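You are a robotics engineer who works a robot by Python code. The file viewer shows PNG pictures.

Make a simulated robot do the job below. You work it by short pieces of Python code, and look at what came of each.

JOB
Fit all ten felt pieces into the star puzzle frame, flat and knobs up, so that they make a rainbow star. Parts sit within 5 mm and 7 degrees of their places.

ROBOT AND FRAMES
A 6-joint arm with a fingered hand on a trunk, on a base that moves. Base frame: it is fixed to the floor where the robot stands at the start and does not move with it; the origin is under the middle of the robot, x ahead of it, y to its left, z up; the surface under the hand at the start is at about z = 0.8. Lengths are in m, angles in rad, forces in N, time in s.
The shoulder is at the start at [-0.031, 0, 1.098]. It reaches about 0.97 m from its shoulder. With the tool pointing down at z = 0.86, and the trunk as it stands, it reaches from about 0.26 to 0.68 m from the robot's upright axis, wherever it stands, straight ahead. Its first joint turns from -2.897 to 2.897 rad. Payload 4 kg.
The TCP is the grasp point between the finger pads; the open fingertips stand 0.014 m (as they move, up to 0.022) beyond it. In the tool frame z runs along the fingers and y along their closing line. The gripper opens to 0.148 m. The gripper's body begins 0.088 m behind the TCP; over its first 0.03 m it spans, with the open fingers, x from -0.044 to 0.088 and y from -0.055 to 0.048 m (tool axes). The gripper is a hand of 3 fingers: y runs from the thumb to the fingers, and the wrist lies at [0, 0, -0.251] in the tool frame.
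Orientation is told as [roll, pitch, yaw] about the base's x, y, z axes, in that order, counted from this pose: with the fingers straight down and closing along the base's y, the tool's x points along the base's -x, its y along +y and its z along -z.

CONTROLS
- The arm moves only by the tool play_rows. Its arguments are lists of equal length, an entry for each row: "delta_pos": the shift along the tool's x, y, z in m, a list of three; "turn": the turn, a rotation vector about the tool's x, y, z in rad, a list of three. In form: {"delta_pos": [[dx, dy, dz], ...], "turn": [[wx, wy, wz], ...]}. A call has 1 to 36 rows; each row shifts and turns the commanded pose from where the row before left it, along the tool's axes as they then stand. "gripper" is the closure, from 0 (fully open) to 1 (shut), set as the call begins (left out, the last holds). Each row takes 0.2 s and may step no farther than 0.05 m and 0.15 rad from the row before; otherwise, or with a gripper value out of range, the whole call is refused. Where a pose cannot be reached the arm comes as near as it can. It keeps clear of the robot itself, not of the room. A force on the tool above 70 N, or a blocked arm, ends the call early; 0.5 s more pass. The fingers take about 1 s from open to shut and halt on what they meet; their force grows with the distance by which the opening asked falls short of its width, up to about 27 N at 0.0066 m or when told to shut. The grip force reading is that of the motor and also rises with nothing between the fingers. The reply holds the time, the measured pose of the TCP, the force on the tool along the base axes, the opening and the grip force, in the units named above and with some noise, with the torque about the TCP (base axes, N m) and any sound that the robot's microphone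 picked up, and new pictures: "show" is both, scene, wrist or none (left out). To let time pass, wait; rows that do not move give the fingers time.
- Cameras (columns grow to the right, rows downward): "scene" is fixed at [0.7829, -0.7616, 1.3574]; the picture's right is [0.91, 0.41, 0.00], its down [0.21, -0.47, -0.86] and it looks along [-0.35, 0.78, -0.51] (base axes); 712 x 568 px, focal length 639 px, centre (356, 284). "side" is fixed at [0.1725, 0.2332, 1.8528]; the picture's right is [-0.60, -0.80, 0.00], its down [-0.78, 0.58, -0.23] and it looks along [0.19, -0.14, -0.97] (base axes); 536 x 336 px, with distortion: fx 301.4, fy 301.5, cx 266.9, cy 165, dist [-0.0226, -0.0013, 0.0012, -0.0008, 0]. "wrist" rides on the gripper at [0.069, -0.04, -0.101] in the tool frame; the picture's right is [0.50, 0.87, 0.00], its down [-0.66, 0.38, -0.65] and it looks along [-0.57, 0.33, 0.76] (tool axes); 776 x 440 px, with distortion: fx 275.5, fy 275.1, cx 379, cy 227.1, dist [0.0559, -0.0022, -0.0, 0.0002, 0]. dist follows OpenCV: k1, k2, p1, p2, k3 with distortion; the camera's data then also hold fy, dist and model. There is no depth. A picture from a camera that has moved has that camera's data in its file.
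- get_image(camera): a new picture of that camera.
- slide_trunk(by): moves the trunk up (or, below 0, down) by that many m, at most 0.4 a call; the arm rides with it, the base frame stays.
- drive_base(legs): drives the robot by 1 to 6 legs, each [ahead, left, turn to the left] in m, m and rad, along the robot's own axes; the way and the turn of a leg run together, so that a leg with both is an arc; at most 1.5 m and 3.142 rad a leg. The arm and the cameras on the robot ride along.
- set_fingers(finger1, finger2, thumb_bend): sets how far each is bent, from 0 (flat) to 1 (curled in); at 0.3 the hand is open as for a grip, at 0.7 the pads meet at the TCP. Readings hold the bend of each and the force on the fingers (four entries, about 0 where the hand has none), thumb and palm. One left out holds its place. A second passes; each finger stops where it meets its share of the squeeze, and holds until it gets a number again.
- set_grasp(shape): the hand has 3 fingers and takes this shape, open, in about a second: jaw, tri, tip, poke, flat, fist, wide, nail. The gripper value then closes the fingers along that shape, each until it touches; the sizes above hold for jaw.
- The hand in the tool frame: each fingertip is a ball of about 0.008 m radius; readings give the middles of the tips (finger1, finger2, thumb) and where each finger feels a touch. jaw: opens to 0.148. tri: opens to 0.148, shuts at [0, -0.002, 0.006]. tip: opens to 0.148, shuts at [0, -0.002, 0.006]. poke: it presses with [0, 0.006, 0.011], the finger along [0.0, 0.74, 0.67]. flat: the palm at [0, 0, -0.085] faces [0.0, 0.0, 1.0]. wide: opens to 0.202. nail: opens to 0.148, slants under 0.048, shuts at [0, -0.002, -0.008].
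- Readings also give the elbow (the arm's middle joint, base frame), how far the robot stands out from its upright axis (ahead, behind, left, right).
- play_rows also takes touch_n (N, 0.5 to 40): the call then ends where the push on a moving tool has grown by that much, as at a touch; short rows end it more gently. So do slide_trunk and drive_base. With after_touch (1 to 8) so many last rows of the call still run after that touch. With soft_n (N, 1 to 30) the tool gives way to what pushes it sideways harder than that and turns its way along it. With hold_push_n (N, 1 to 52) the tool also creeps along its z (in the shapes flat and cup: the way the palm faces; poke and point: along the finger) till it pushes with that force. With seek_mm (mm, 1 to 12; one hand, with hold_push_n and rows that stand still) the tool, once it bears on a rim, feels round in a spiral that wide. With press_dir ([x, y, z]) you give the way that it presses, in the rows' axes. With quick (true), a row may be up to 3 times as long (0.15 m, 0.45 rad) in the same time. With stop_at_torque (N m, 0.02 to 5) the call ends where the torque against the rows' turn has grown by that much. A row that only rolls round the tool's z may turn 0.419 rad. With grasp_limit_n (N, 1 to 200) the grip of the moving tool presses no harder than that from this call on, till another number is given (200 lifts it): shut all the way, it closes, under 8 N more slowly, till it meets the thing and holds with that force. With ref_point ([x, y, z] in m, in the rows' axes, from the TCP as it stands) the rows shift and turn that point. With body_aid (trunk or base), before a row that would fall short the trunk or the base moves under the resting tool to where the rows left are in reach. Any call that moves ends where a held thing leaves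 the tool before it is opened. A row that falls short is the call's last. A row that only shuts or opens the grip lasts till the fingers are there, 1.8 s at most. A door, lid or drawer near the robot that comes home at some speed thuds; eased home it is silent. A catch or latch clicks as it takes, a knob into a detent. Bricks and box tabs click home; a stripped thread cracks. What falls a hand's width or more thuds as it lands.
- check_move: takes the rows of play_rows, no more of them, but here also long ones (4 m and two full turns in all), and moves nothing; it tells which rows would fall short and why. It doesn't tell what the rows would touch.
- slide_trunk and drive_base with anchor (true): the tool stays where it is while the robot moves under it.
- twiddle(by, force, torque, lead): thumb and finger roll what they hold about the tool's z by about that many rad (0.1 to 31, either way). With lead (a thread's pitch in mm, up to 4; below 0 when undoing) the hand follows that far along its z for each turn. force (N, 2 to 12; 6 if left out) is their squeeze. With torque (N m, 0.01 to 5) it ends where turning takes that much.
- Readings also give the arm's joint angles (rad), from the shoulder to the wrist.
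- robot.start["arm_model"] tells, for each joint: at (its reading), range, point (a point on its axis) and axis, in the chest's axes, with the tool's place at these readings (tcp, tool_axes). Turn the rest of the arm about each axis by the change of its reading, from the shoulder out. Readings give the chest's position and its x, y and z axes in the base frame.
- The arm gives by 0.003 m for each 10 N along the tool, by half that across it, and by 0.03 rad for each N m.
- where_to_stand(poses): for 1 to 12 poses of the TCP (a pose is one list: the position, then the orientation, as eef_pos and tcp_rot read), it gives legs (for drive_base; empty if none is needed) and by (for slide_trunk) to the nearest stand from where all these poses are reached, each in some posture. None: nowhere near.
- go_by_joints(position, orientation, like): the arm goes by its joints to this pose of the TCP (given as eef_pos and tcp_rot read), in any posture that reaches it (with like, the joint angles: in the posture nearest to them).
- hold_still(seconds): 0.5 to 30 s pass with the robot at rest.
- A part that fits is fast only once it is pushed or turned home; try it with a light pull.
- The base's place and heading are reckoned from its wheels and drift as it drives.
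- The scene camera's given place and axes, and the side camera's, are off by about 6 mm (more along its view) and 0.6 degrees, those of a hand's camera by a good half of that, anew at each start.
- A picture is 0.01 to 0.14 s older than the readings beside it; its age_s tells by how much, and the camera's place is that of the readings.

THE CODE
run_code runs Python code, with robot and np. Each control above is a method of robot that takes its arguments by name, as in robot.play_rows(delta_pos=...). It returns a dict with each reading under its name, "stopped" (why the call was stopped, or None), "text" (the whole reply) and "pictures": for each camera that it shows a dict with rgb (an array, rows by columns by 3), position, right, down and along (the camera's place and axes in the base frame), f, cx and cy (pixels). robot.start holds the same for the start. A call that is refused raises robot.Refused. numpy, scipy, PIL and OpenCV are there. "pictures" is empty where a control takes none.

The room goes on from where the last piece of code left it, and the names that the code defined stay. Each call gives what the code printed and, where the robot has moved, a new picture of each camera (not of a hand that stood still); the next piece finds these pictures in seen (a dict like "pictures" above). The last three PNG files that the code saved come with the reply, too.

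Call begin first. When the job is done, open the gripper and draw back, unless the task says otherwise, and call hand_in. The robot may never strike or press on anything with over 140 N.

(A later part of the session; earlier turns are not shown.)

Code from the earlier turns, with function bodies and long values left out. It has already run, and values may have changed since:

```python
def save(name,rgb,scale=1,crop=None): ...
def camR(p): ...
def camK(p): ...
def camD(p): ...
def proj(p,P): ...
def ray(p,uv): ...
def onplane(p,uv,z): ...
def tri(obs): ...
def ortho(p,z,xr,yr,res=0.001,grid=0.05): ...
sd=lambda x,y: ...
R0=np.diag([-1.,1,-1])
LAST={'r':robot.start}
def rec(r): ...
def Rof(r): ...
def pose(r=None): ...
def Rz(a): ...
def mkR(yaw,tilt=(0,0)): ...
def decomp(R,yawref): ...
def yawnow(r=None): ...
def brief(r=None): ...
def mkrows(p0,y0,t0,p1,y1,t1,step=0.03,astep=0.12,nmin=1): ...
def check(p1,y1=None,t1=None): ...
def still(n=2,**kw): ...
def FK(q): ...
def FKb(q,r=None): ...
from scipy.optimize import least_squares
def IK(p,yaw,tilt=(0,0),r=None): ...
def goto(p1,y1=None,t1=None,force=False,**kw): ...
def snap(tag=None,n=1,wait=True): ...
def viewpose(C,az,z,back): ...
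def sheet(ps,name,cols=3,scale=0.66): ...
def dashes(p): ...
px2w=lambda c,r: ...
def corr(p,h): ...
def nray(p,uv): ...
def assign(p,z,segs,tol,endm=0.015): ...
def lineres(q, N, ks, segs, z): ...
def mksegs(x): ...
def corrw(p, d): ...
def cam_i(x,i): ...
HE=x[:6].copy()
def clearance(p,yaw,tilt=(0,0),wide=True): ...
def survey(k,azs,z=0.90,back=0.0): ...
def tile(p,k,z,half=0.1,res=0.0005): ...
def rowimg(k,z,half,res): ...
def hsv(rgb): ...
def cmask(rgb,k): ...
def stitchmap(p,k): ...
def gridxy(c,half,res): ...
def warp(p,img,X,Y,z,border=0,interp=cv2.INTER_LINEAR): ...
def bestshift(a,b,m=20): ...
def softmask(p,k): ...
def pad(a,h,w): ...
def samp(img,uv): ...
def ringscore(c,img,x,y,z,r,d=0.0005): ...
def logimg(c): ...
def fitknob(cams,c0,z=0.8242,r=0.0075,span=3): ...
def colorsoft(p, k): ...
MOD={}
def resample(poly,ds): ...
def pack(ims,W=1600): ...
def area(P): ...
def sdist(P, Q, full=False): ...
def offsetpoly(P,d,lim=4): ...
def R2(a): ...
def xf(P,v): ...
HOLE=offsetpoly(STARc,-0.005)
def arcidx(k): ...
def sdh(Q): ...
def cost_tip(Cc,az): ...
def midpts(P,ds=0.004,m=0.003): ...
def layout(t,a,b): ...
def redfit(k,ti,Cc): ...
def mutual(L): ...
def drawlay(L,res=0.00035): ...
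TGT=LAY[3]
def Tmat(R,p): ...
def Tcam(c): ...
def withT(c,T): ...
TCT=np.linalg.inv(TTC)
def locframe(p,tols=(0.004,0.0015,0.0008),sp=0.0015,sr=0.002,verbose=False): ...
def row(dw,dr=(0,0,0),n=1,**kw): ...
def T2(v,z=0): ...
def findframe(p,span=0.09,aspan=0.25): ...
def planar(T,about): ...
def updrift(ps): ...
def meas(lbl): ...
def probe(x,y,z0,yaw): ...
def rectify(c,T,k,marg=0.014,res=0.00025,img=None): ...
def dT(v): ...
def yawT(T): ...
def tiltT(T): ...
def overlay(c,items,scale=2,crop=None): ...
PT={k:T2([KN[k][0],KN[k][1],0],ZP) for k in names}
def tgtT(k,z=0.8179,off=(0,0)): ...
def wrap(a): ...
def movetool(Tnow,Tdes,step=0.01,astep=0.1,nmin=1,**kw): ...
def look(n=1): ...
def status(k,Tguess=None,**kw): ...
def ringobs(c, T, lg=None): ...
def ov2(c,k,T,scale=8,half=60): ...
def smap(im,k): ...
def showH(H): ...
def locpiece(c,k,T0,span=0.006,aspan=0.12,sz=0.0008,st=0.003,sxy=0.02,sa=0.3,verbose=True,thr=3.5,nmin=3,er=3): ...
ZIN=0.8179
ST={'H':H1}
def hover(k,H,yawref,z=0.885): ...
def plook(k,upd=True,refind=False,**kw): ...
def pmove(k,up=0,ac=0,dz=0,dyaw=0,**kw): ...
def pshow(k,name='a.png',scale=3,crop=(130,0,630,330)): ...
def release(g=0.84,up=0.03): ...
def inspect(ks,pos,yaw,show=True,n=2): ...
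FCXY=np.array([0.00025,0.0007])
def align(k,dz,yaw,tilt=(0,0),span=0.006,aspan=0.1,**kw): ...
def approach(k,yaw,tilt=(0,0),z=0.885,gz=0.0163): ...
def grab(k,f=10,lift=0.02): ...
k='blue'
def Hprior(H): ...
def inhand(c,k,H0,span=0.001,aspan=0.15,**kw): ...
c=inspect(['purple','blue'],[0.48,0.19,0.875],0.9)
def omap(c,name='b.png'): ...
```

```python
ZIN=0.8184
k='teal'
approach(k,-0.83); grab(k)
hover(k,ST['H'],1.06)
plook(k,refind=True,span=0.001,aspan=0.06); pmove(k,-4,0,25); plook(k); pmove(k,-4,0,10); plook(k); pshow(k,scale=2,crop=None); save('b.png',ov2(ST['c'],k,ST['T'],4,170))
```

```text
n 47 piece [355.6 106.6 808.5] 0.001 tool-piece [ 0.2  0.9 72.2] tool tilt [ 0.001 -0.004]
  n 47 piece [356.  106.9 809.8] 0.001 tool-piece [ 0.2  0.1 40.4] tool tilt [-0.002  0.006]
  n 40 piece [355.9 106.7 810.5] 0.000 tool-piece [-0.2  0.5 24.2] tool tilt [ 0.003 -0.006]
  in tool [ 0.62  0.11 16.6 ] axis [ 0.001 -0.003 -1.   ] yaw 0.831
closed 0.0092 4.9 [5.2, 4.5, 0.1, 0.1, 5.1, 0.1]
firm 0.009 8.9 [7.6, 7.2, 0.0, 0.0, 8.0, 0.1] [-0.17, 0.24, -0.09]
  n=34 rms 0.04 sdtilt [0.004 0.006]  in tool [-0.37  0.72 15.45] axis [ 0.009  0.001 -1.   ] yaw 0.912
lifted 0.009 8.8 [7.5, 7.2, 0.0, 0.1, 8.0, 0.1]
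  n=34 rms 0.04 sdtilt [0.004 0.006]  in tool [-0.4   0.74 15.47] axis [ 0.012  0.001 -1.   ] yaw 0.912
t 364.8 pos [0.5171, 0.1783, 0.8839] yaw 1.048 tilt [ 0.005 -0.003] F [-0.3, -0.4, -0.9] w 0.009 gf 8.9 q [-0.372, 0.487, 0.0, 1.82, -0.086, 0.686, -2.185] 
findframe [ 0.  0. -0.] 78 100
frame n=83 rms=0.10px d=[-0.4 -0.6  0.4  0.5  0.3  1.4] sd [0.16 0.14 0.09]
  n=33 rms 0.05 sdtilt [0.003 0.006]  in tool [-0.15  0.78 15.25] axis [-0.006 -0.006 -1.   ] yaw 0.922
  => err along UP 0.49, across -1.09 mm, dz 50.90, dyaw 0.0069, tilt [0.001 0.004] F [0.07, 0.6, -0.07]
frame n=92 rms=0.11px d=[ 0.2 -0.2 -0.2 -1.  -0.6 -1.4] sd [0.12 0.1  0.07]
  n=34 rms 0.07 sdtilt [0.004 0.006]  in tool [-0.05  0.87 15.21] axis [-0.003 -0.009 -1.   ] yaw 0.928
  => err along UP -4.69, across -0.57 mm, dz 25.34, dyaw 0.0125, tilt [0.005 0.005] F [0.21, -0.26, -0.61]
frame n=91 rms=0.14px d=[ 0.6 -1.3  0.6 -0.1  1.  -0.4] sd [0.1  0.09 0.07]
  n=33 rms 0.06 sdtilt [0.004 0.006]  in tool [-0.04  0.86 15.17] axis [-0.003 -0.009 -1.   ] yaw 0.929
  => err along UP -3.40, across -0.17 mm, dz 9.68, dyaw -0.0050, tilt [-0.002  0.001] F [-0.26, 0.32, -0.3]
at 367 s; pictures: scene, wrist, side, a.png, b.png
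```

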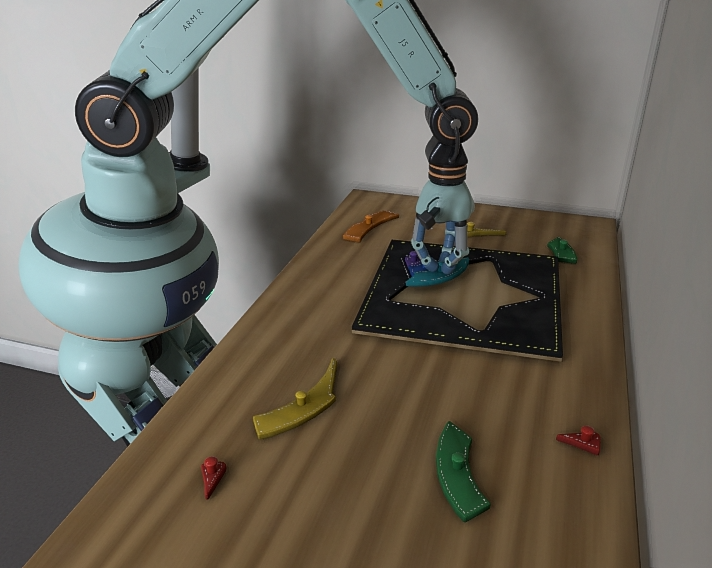

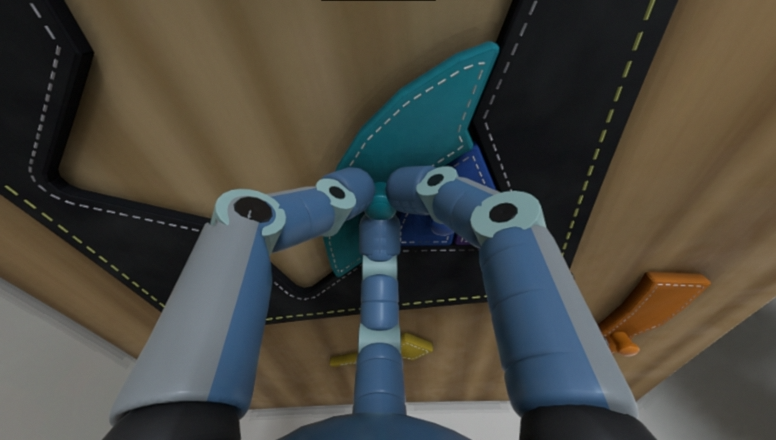

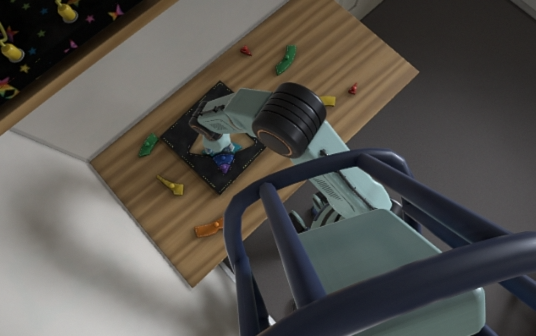

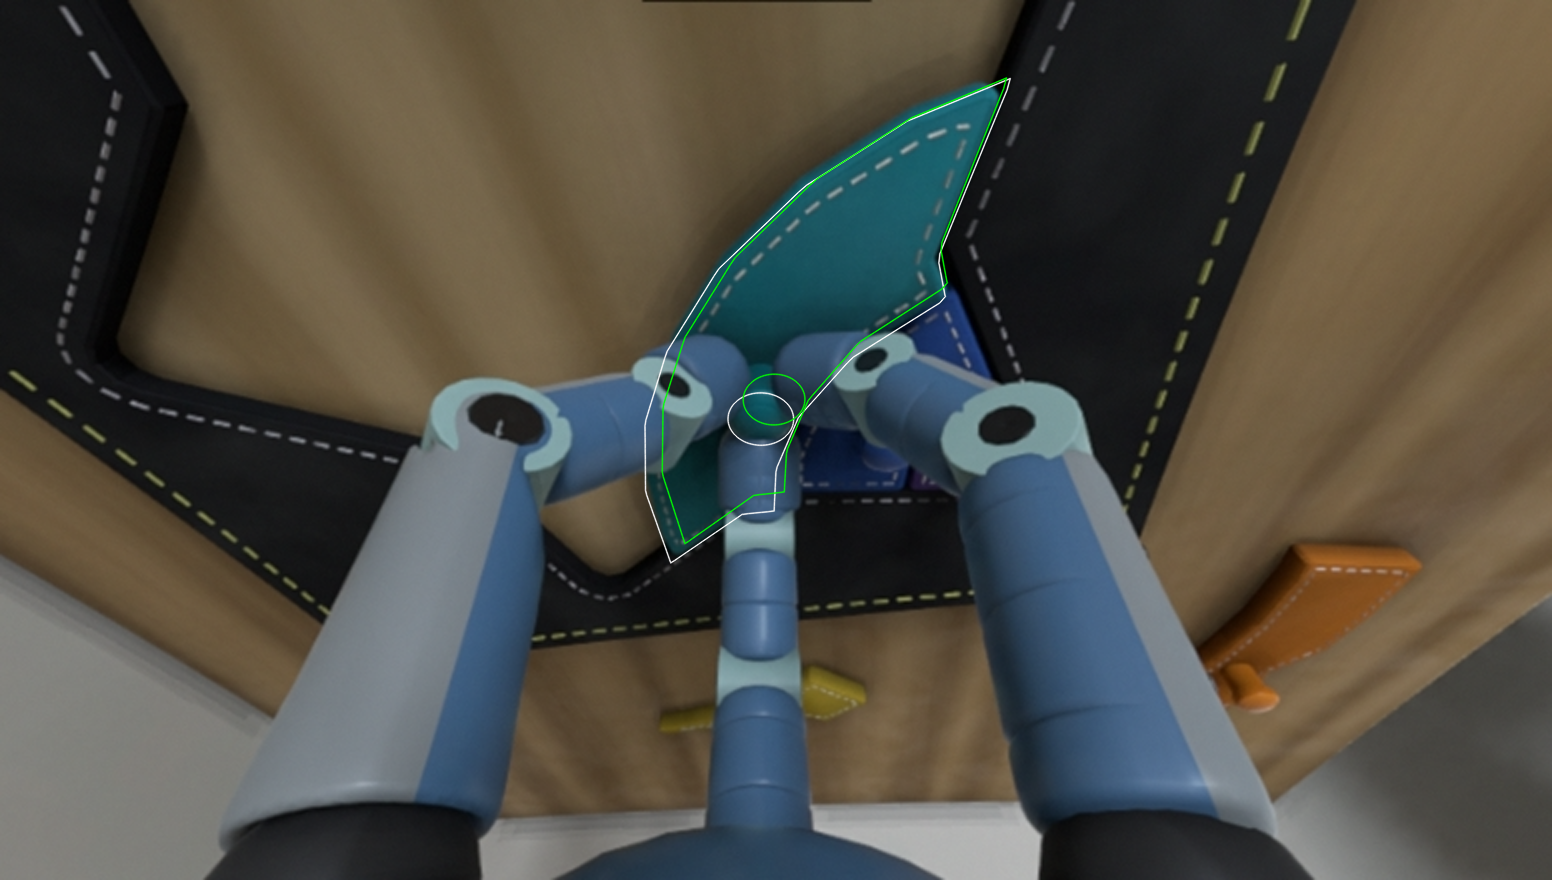

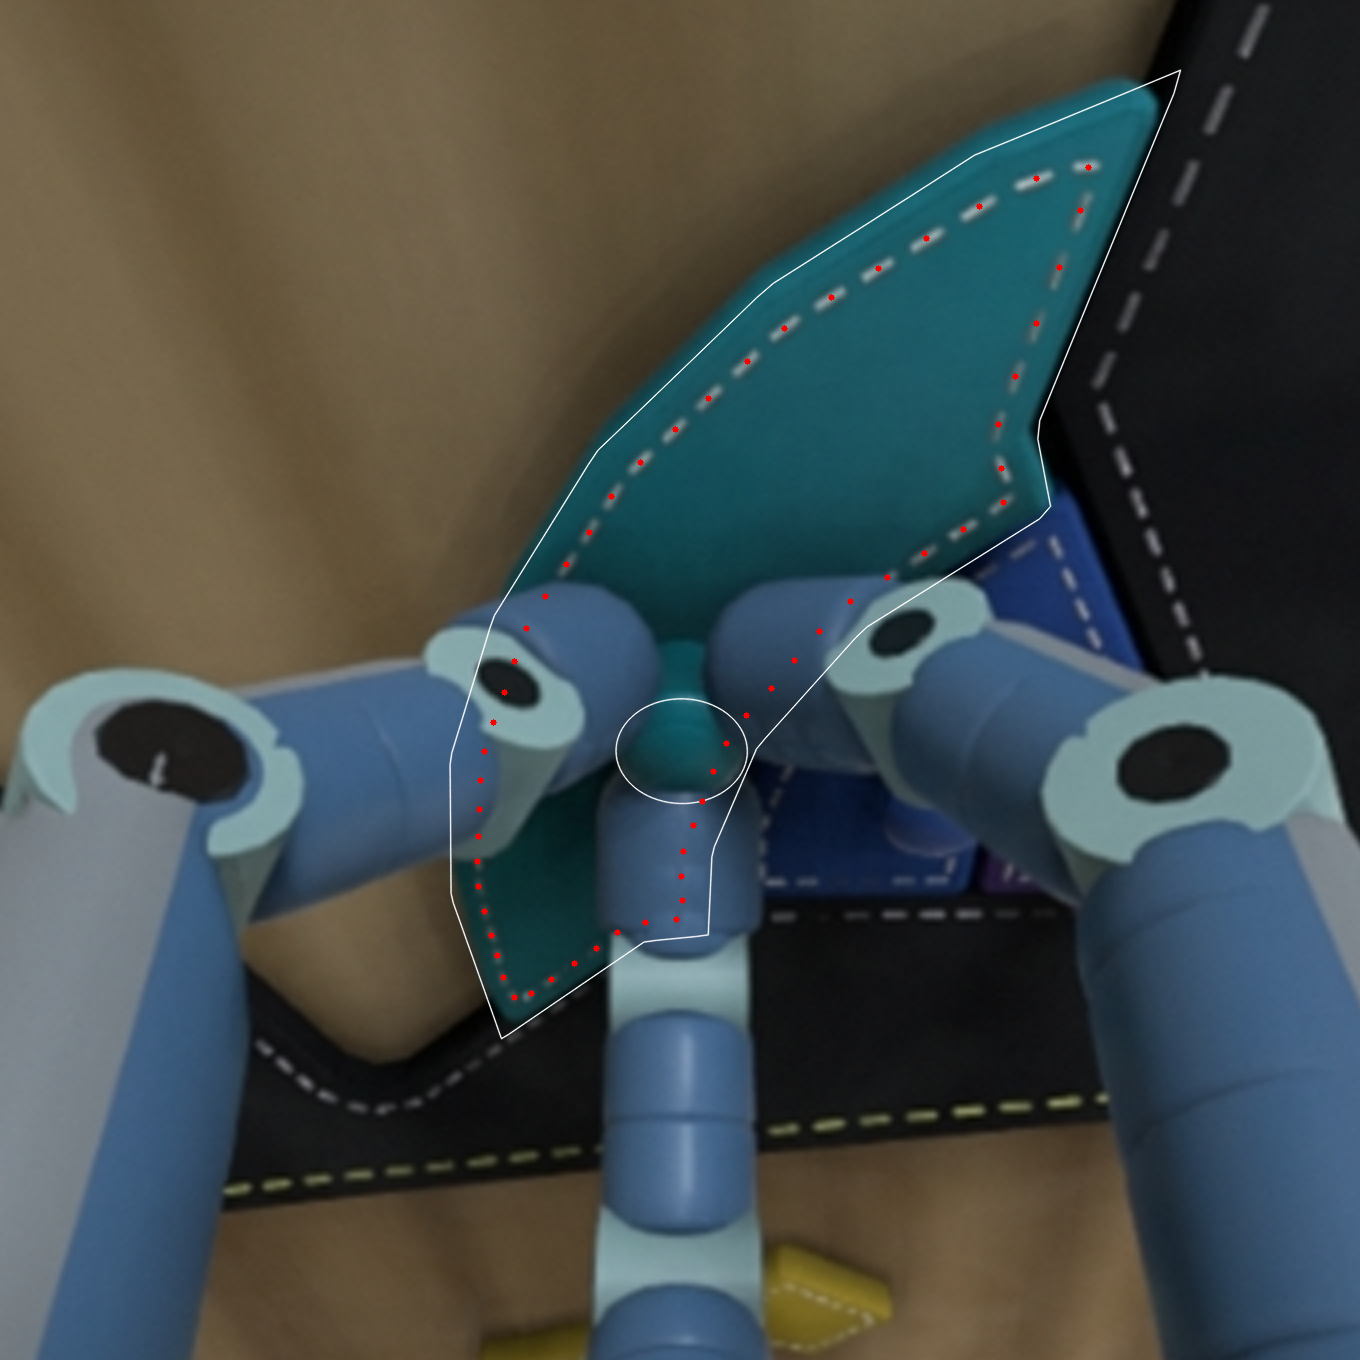

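```python
pmove(k,-3.5,0,1.8,step=0.002,touch_n=3); plook(k)
pmove(k,-0.7,0,1.5,step=0.001,touch_n=3); plook(k)
pmove(k,1.0,0,1.5,step=0.0007,touch_n=3); still(3); plook(k); print(LAST['r']['finger forces'])
pmove(k,2.0,0,1.5,step=0.0007,touch_n=3); still(3); plook(k); print(LAST['r']['finger forces'])
pshow(k,scale=2,crop=None)
```

```text
frame n=91 rms=0.10px d=[ 0.2  0.   0.1  0.4  0.9 -0.2] sd [0.09 0.09 0.06]
  n=33 rms 0.07 sdtilt [0.004 0.006]  in tool [-0.04  0.86 15.19] axis [-0.003 -0.009 -1.   ] yaw 0.929
  => err along UP -3.13, across 0.42 mm, dz 1.83, dyaw 0.0040, tilt [-0.002  0.   ] F [0.22, 0.45, -0.75]
frame n=93 rms=0.13px d=[ 0.2 -1.   0.2 -0.7 -0.6  0. ] sd [0.09 0.09 0.06]
  n=34 rms 0.06 sdtilt [0.003 0.006]  in tool [-0.1   0.85 15.19] axis [-0.001 -0.007 -1.   ] yaw 0.924
  => err along UP -0.58, across 0.41 mm, dz 0.94, dyaw -0.0100, tilt [-0.002 -0.003] F [-0.07, 0.43, 0.17]
frame n=91 rms=0.19px d=[-0.2 -0.3  1.3 -0.8  0.3  1.6] sd [0.09 0.09 0.06]
  n=33 rms 0.06 sdtilt [0.003 0.006]  in tool [-0.24  0.41 15.18] axis [ 0.007  0.009 -1.   ] yaw 0.914
  => err along UP -0.27, across -0.39 mm, dz 1.92, dyaw -0.0112, tilt [-0.004 -0.02 ] F [0.46, -0.16, -0.41]
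[6.3, 6.6, 0.1, 0.0, 6.4, 0.0]
STOP stopped in row 3: the force on the tool changed by as much as was asked; the commanded pose now lies on the row's line, as far along as the tool got
frame n=79 rms=0.17px d=[-0.2 -0.7  0.6  0.5 -0.3  1.1] sd [0.09 0.09 0.07]
  n=34 rms 0.06 sdtilt [0.003 0.006]  in tool [-0.31 -0.15 15.33] axis [ 0.019  0.026 -0.999] yaw 0.919
  => err along UP 0.41, across 0.36 mm, dz 1.87, dyaw 0.0025, tilt [-0.002 -0.024] F [0.59, -0.17, -0.07]
[6.3, 6.5, 0.1, 0.0, 7.4, 0.0]
at 375 s; pictures: scene, wrist, side, a.png
```

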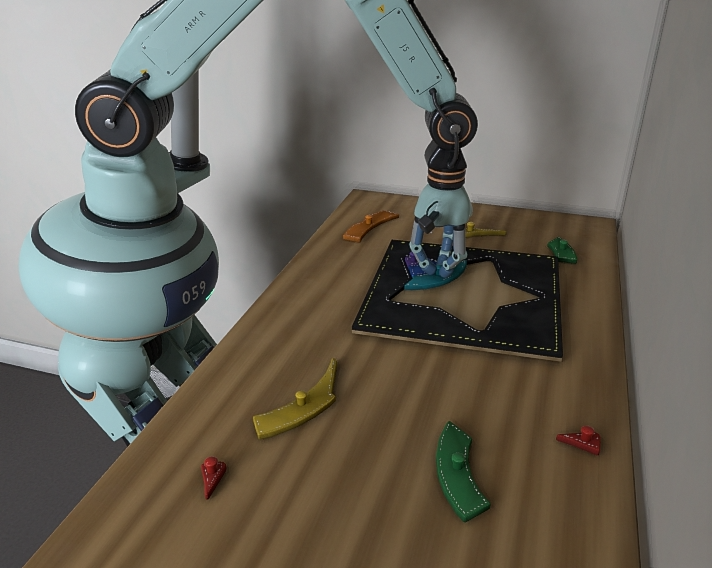

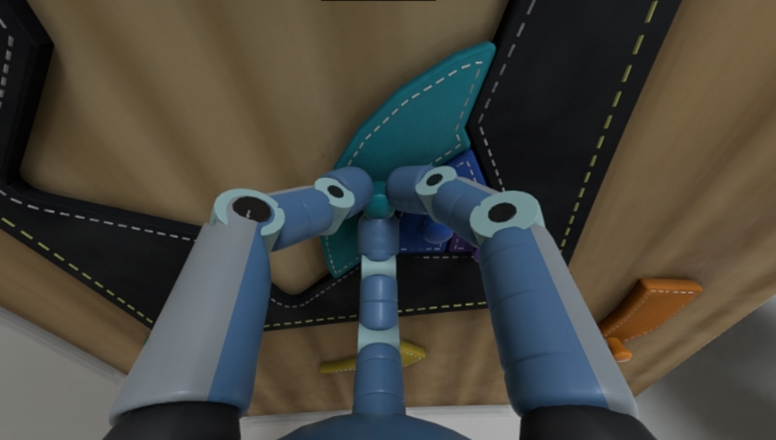

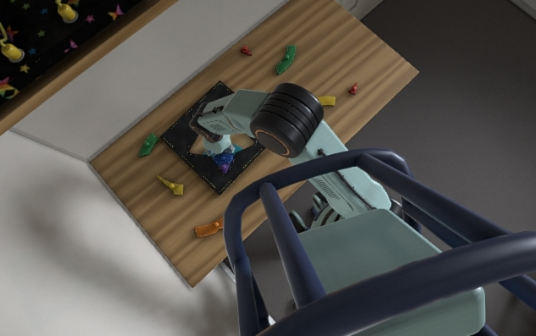

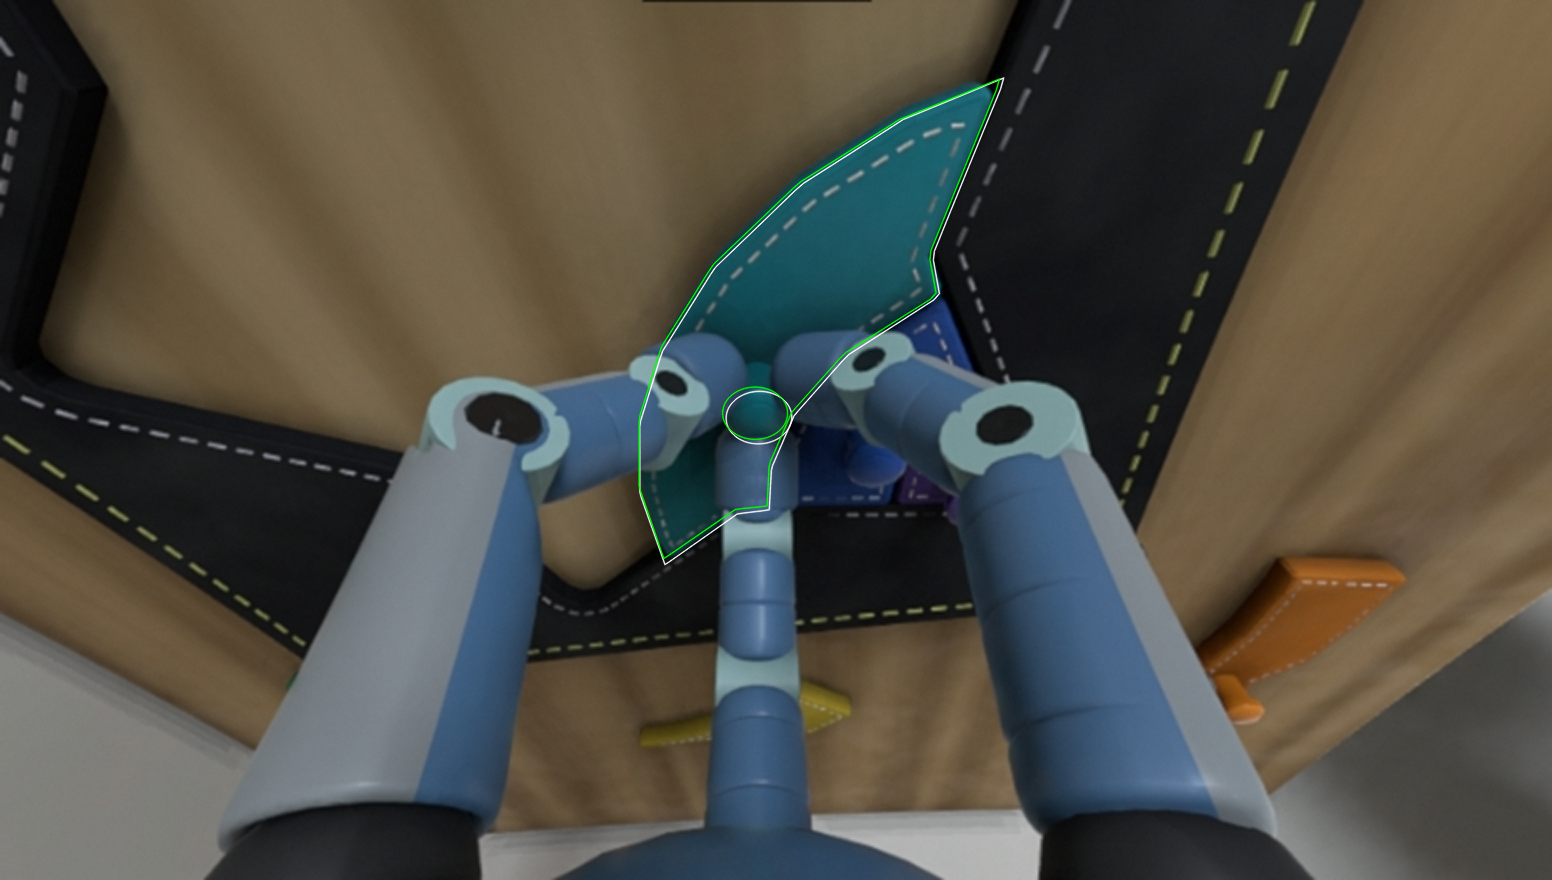

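```python
r=row([0,0,-0.0022],n=3,touch_n=3); print(r['stopped']); still(2); plook(k)
release(); still(1,gripper=0.3)
c=inspect(['purple','blue','teal'],[0.50,0.18,0.885],0.9)
c=inspect(['purple','blue','teal'],[0.50,0.18,0.885],-0.6)
omap(c)
```

```text
stopped in row 3: the force on the tool changed by as much as was asked; the commanded pose now lies on the row's line, as far along as the tool got
frame n=80 rms=0.21px d=[-0.3 -0.7  1.3 -0.6 -0.7  1. ] sd [0.1  0.09 0.07]
  n=34 rms 0.06 sdtilt [0.003 0.006]  in tool [ 0.02 -0.29 15.31] axis [ 0.009  0.052 -0.999] yaw 0.917
  => err along UP 0.40, across 0.19 mm, dz 1.34, dyaw 0.0009, tilt [-0.026 -0.039] F [1.37, -1.66, 0.21]
open 0.0239 [0.1, 0.0, 0.1, 0.0, 0.0, 0.1]
frame n=97 rms=0.13px d=[-0.2 -0.6  1.1 -0.4 -0.3 -0.8]
purple  n=13 rms=0.08 up 0.70 ac -0.25 dz -0.58(0.7) dyaw -0.004 tilt [-0.016  0.024](0.014)
blue    n=25 rms=0.06 up 0.17 ac -0.06 dz 0.49(0.4) dyaw -0.002 tilt [-0.019 -0.006](0.010)
teal    n=55 rms=0.06 up 0.57 ac -0.15 dz -0.17(0.2) dyaw -0.000 tilt [-0.004 -0.003](0.005)
frame n=142 rms=0.16px d=[ 0.3 -1.2 -0.3  0.9  1.   0.1]
purple  n=12 rms=0.08 up 0.67 ac -0.32 dz -0.77(0.7) dyaw -0.012 tilt [-0.031 -0.01 ](0.038)
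blue    n=34 rms=0.08 up 0.53 ac -0.46 dz -0.31(0.3) dyaw -0.003 tilt [ 0.003 -0.004](0.008)
teal    n=51 rms=0.07 up 0.87 ac -0.21 dz -0.03(0.2) dyaw -0.003 tilt [-0.003  0.006](0.004)
at 386 s; pictures: scene, wrist, side, a.png, b.png
```

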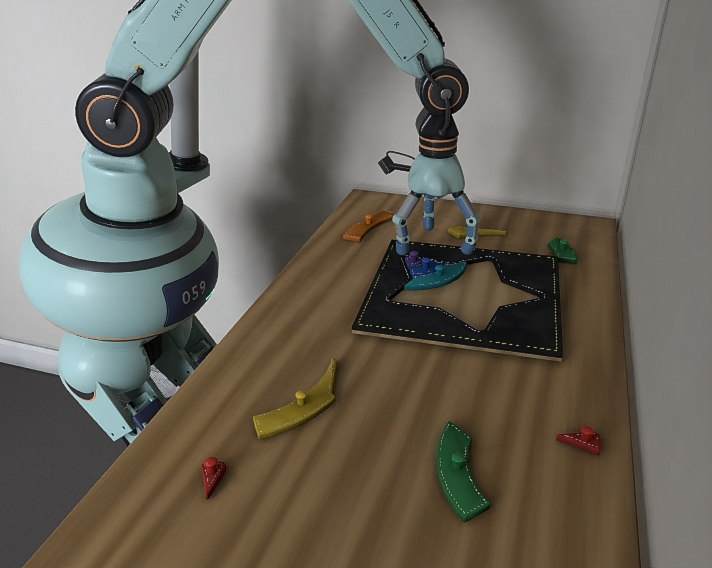

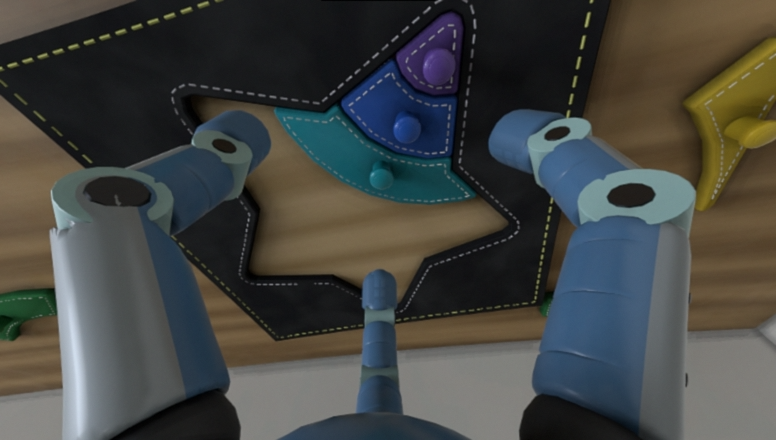

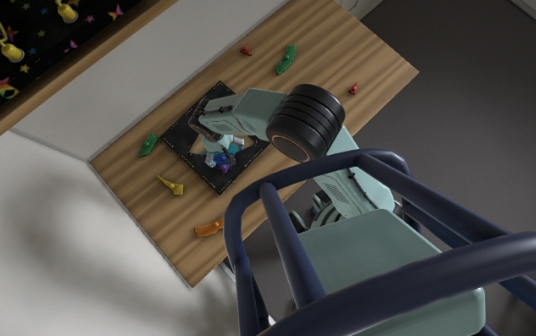

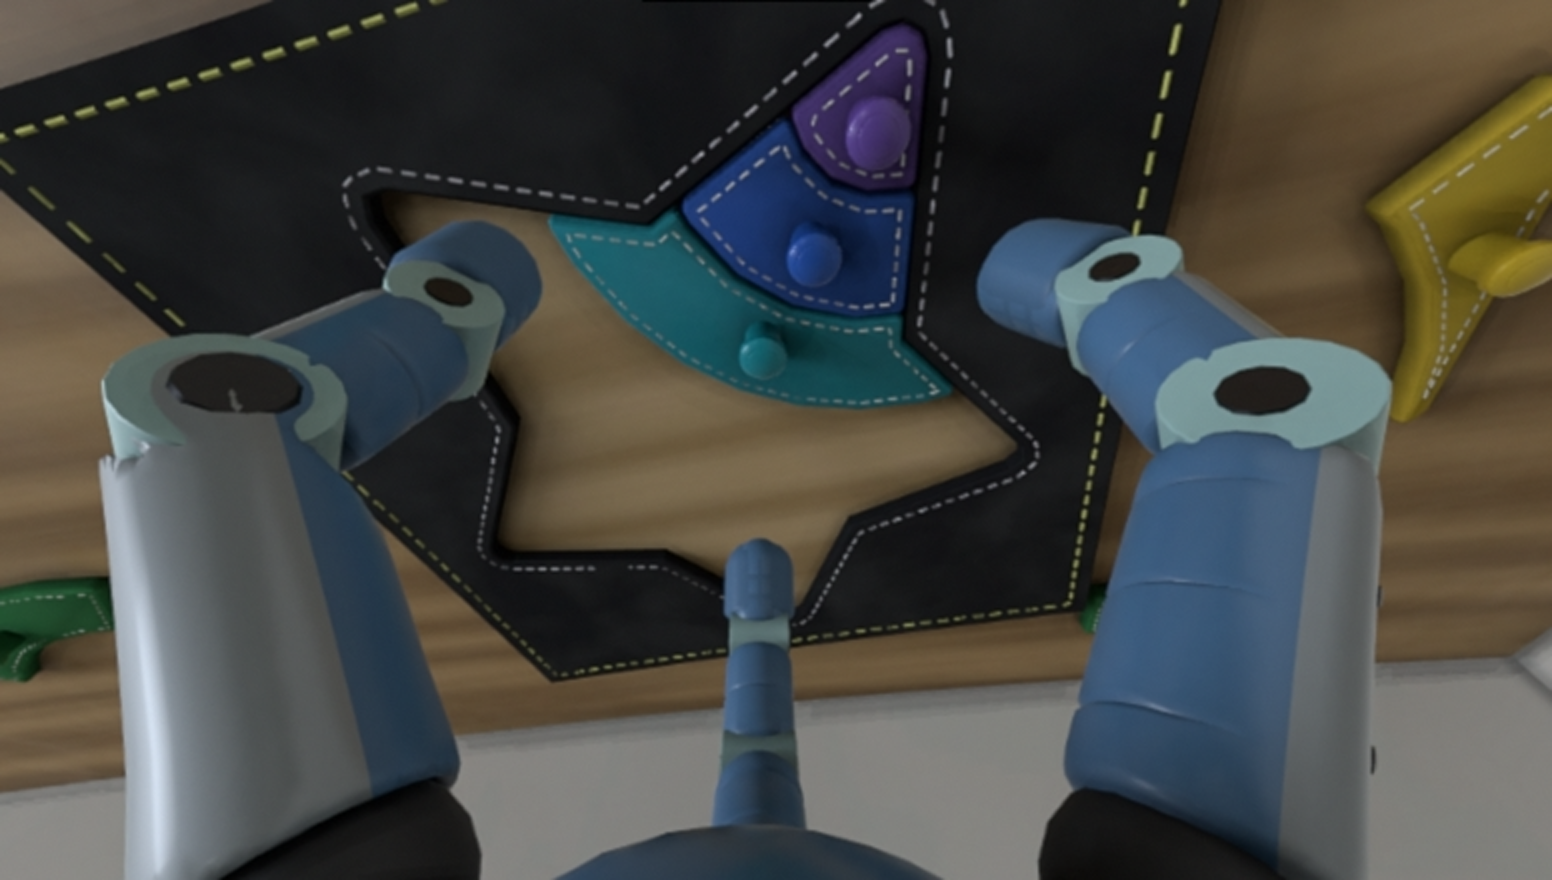

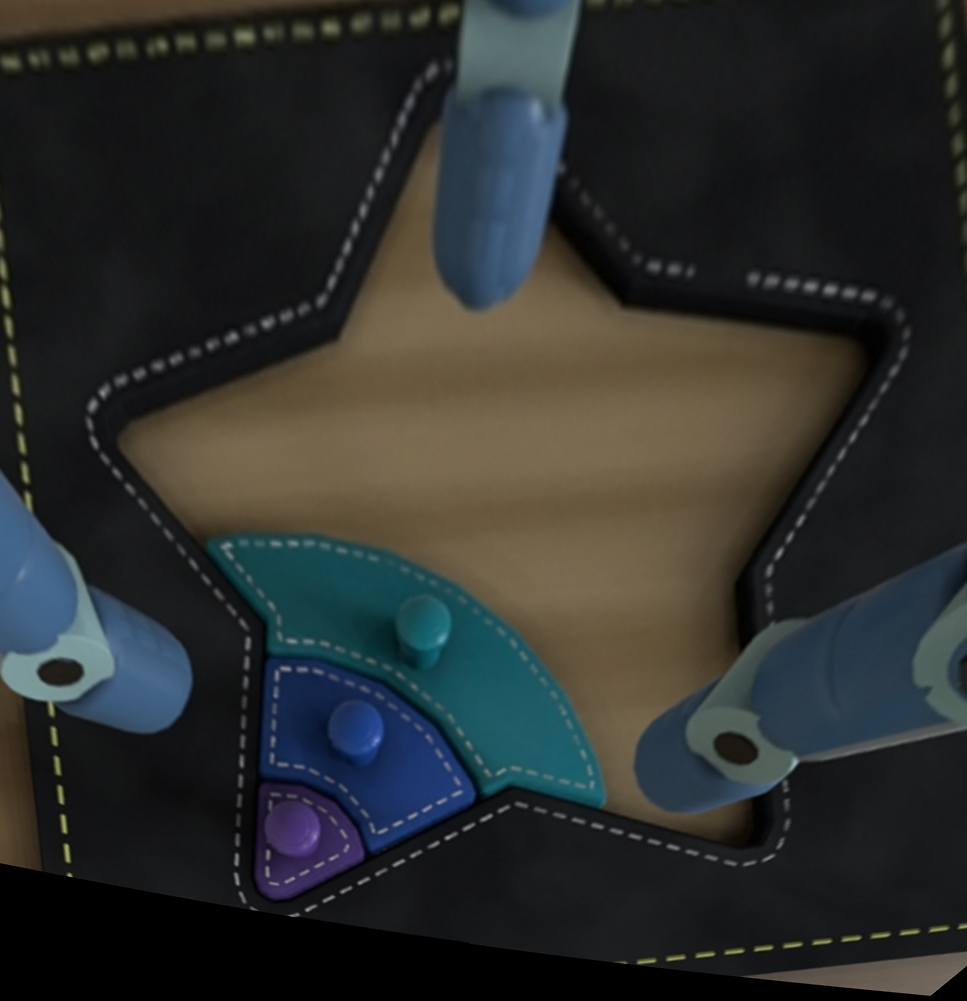

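```python
def gaps(k,v,L):
    Q=xf(midpts(MOD[k]['st'],0.003,0.002),v); a=-sdist(HOLE,Q)-0.00534; b=sdist(xf(MOD['orange']['st'],L['orange']),Q)-0.00882
    return np.where(abs(a)<abs(b),a,b)*1e3
for k,o in (('red1','red2'),('red2','red1')):
    print(k,'own',np.round(gaps(k,TGT[k],TGT),1))
    best=min((least_squares(lambda v:gaps(k,v,TGT),np.r_[TGT[o][:2],A],x_scale=[.001,.001,.05]) for A in np.arange(0,6.28,0.3)),key=lambda o:o.cost)
    print(k,'other',np.round(best.fun,1))
k='red2'
goto([0.46,-0.05,0.90],-2.0,(0,0),astep=0.14)
approach(k,-4.85); grab(k)
```

```text
red1 own [ 0.1 -0.2 -0.5 -0.4 -0.2 -0.   0.1  0.   0.1  0.   0.   0.   0.   1.6 -0.1 -0.  -0.  -0.  -0.   0.   0.   0.   0.   0.1]
red1 other [-0.8 -0.8 -0.7 -0.7 -0.7 -0.7 -1.  -1.3  0.9  0.1 -0.8 -1.6 -2.5  0.7 -1.  -1.  -0.9 -0.9 -0.8 -0.8 -0.7 -0.7 -0.3  0.2]
red2 own [-0.  -0.  -0.  -0.  -0.  -0.2 -0.4 -0.   0.1  0.1  0.  -0.  -0.1 -0.1 -0.2 -0.2  0.2 -0.1 -0.1 -0.1 -0. ]
red2 other [ 1.3  1.2  1.2  1.1  1.1  0.7  0.4  0.1  1.1  0.7  0.4  0.4  0.5  0.6  0.7  0.8  1.5 -0.   0.7  1.5  2.3]
t 388.4 pos [0.4604, -0.0509, 0.8988] yaw -1.999 tilt [0.005 0.004] F [-0.1, -0.4, 0.1] w 0.1003 gf 0.0 q [0.129, 0.291, 0.0, 2.122, 0.045, 0.578, 0.26] 
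  n 13 piece [ 415.7 -350.   810.1] 0.002 tool-piece [ 1.3  2.  76.4] tool tilt [ 0.001 -0.002]
  n 14 piece [ 416.3 -350.7  809.5] -0.002 tool-piece [-1.7 -0.2 41.4] tool tilt [-0.    -0.003]
  n 13 piece [ 417.  -351.5  809.2] 0.001 tool-piece [-0.1  0.  21.7] tool tilt [-0.005  0.006]
  in tool [-0.41  1.11 18.07] axis [ 0.001 -0.003 -1.   ] yaw -1.435
  n 13 piece [ 415.8 -351.7  810.1] -0.002 tool-piece [ 0.3 -0.7 18.3] tool tilt [-0.001 -0.003]
  in tool [ 0.41  0.59 16.24] axis [ 0.    -0.003 -1.   ] yaw -1.435
closed 0.0104 5.3 [5.3, 5.7, 0.0, 0.0, 5.6, 0.1]
firm 0.0103 9.6 [8.4, 9.3, 0.0, 0.0, 8.8, 0.1] [0.21, 0.01, 0.22]
  n=6 rms 0.06 sdtilt [0.024 0.024]  in tool [ 0.72 -0.02 14.98] axis [ 0.     0.009 -1.   ] yaw -1.402
lifted 0.0103 9.8 [8.6, 9.3, 0.0, 0.0, 8.8, 0.0]
  n=6 rms 0.06 sdtilt [0.028 0.029]  in tool [ 0.75 -0.01 14.97] axis [-0.001  0.013 -1.   ] yaw -1.401
at 404 s; pictures: scene, wrist, side, b.png
```

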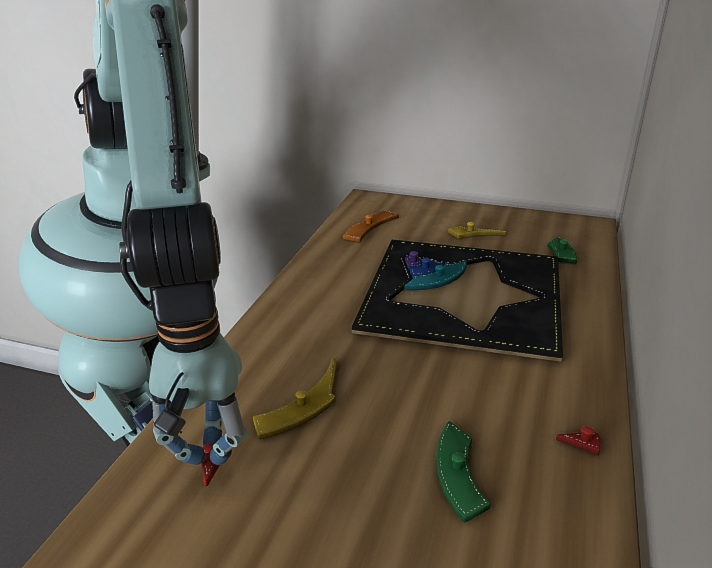

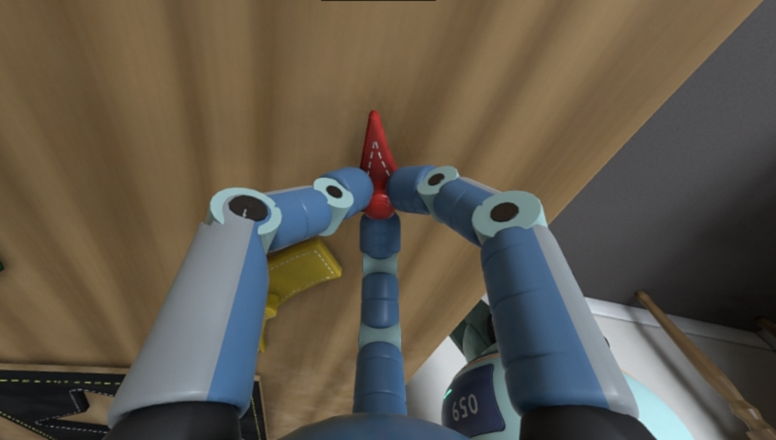

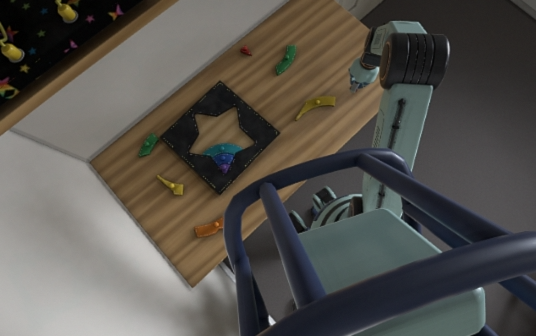

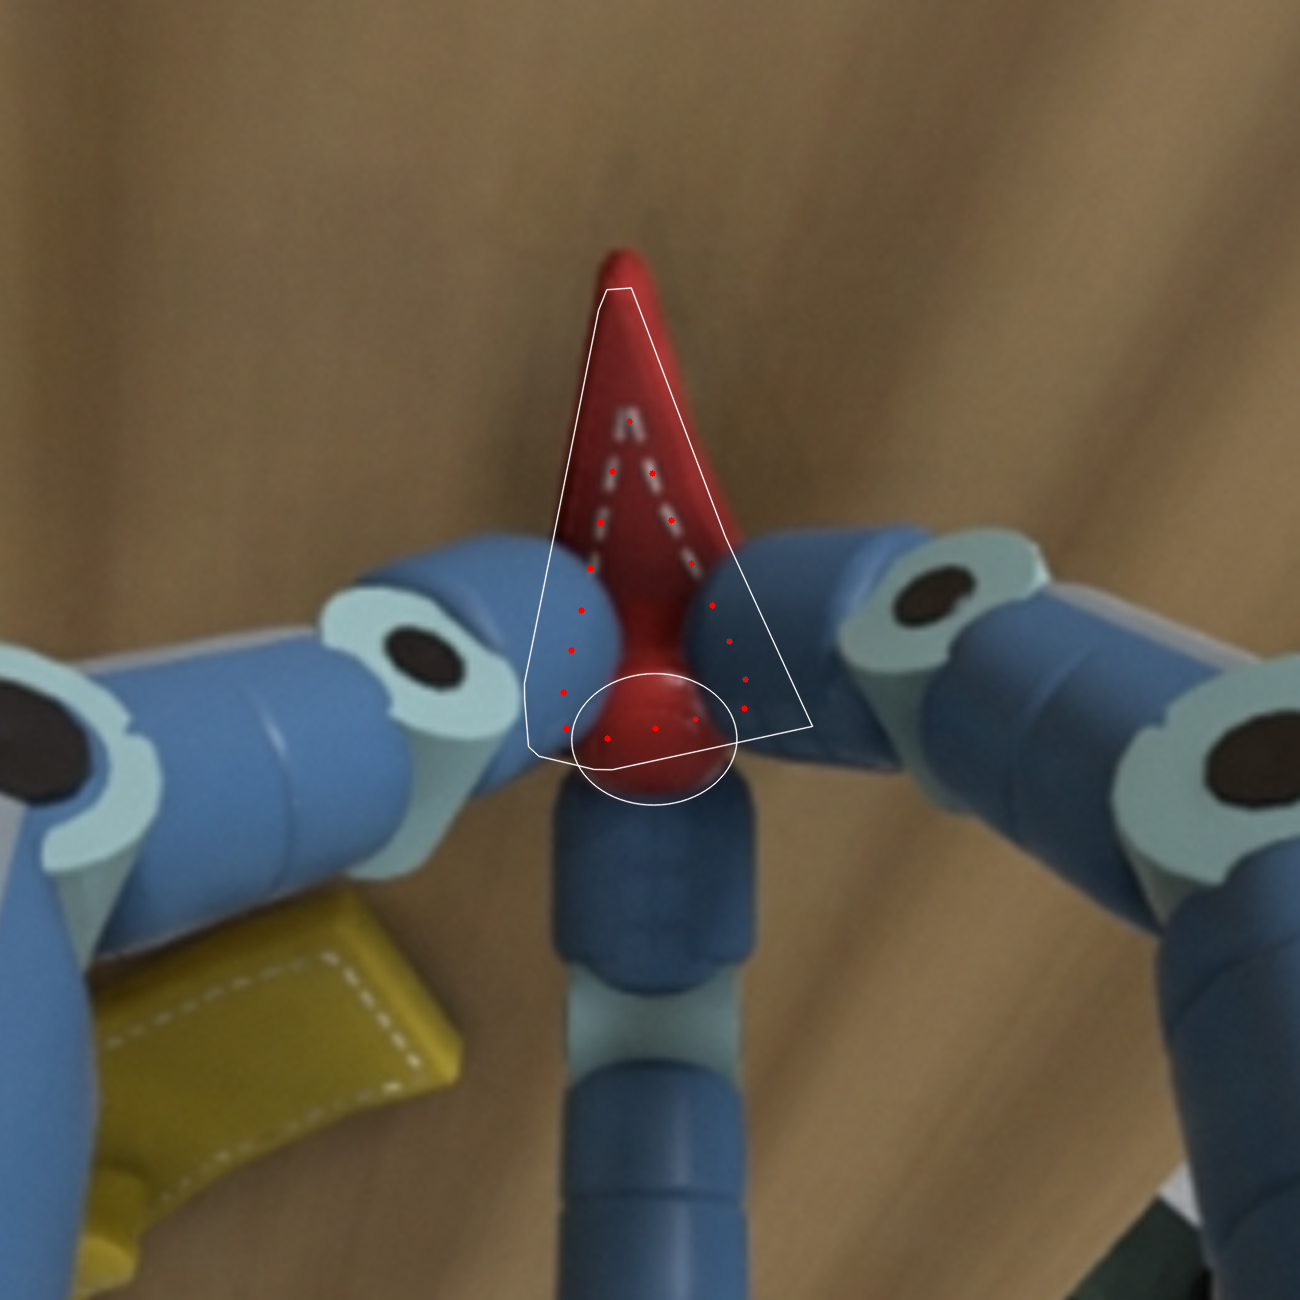

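```python
k='red2'
def slide(d,s): return (d[0]*s,d[1]*s)
D0=(-0.77,-0.637)
hover(k,ST['H'],0.5)
plook(k,refind=True,span=0.001,aspan=0.06); pmove(k,*slide(D0,-4),25); plook(k); pmove(k,*slide(D0,-4),10); plook(k)
pmove(k,*slide(D0,-4),1.5,step=0.002,touch_n=3); plook(k)
assert ST['T'][2,3]-ZIN<0.003
pmove(k,*slide(D0,-1),1.0,step=0.001,touch_n=3); plook(k)
pmove(k,*slide(D0,1.2),0.7,step=0.0007,touch_n=3); still(2); plook(k)
pshow(k); save('b.png',ov2(ST['c'],k,ST['T'],6,100))
```

```text
t 416.0 pos [0.6727, 0.1766, 0.8867] yaw 0.447 tilt [-0.001 -0.003] F [0.2, -1.7, -0.6] w 0.0105 gf 10.3 q [-0.283, 0.822, 0.0, 1.127, -0.049, 1.04, -1.714] 
findframe [-0.001 -0.001 -0.   ] 86 101
frame n=75 rms=0.08px d=[-1.3 -0.9  0.4 -0.5 -2.1  0.1] sd [0.26 0.14 0.17]
  n=6 rms 0.06 sdtilt [0.024 0.024]  in tool [ 0.8  -0.01 15.  ] axis [-0.005  0.007 -1.   ] yaw -1.378
  => err along UP 1.42, across 0.20 mm, dz 53.24, dyaw 0.0204, tilt [-0.007 -0.002] F [-0.25, 0.23, -0.14]
frame n=60 rms=0.09px d=[-0.4 -0.5  0.4 -0.8  0.7  0.3] sd [0.22 0.13 0.17]
  n=6 rms 0.04 sdtilt [0.024 0.024]  in tool [ 0.75 -0.04 15.  ] axis [-0.005  0.008 -1.   ] yaw -1.384
  => err along UP 2.83, across 2.62 mm, dz 24.49, dyaw -0.0030, tilt [0. 0.] F [-0.54, -0.25, 0.15]
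frame n=56 rms=0.10px d=[-0.4 -0.5 -0.8 -0.9 -0.8  1.8] sd [0.21 0.11 0.17]
  n=6 rms 0.04 sdtilt [0.024 0.024]  in tool [ 0.74 -0.04 15.  ] axis [-0.005  0.008 -1.   ] yaw -1.384
  => err along UP 3.31, across 3.16 mm, dz 10.02, dyaw -0.0034, tilt [-0.  0.] F [-0.43, -0.38, -0.77]
frame n=57 rms=0.18px d=[ 0.3 -0.7  0.7  0.   0.4  1.3] sd [0.2  0.1  0.14]
  n=6 rms 0.08 sdtilt [0.025 0.024]  in tool [ 0.82  0.17 14.96] axis [-0.008  0.009 -1.   ] yaw -1.388
  => err along UP 3.27, across 1.20 mm, dz 2.36, dyaw 0.0010, tilt [-0.002  0.003] F [0.46, 0.67, -0.59]
frame n=55 rms=0.10px d=[-0.2 -0.5  0.7 -1.9 -0.1  1.4] sd [0.19 0.1  0.16]
  n=6 rms 0.06 sdtilt [0.024 0.024]  in tool [ 0.86 -0.03 15.  ] axis [-0.006  0.009 -1.   ] yaw -1.381
  => err along UP 1.49, across 1.06 mm, dz 0.34, dyaw 0.0083, tilt [-0.001  0.001] F [0.26, 0.79, -0.31]
frame n=59 rms=0.15px d=[-0.4 -0.1  0.3  0.3  0.  -0.2] sd [0.18 0.09 0.14]
  n=6 rms 0.03 sdtilt [0.026 0.023]  in tool [ 1.29  0.35 15.07] axis [-0.012  0.003 -1.   ] yaw -1.374
  => err along UP -1.08, across -0.07 mm, dz 1.62, dyaw 0.0068, tilt [0.002 0.01 ] F [-1.73, -0.04, -0.1]
at 424 s; pictures: scene, wrist, side, a.png, b.png
```

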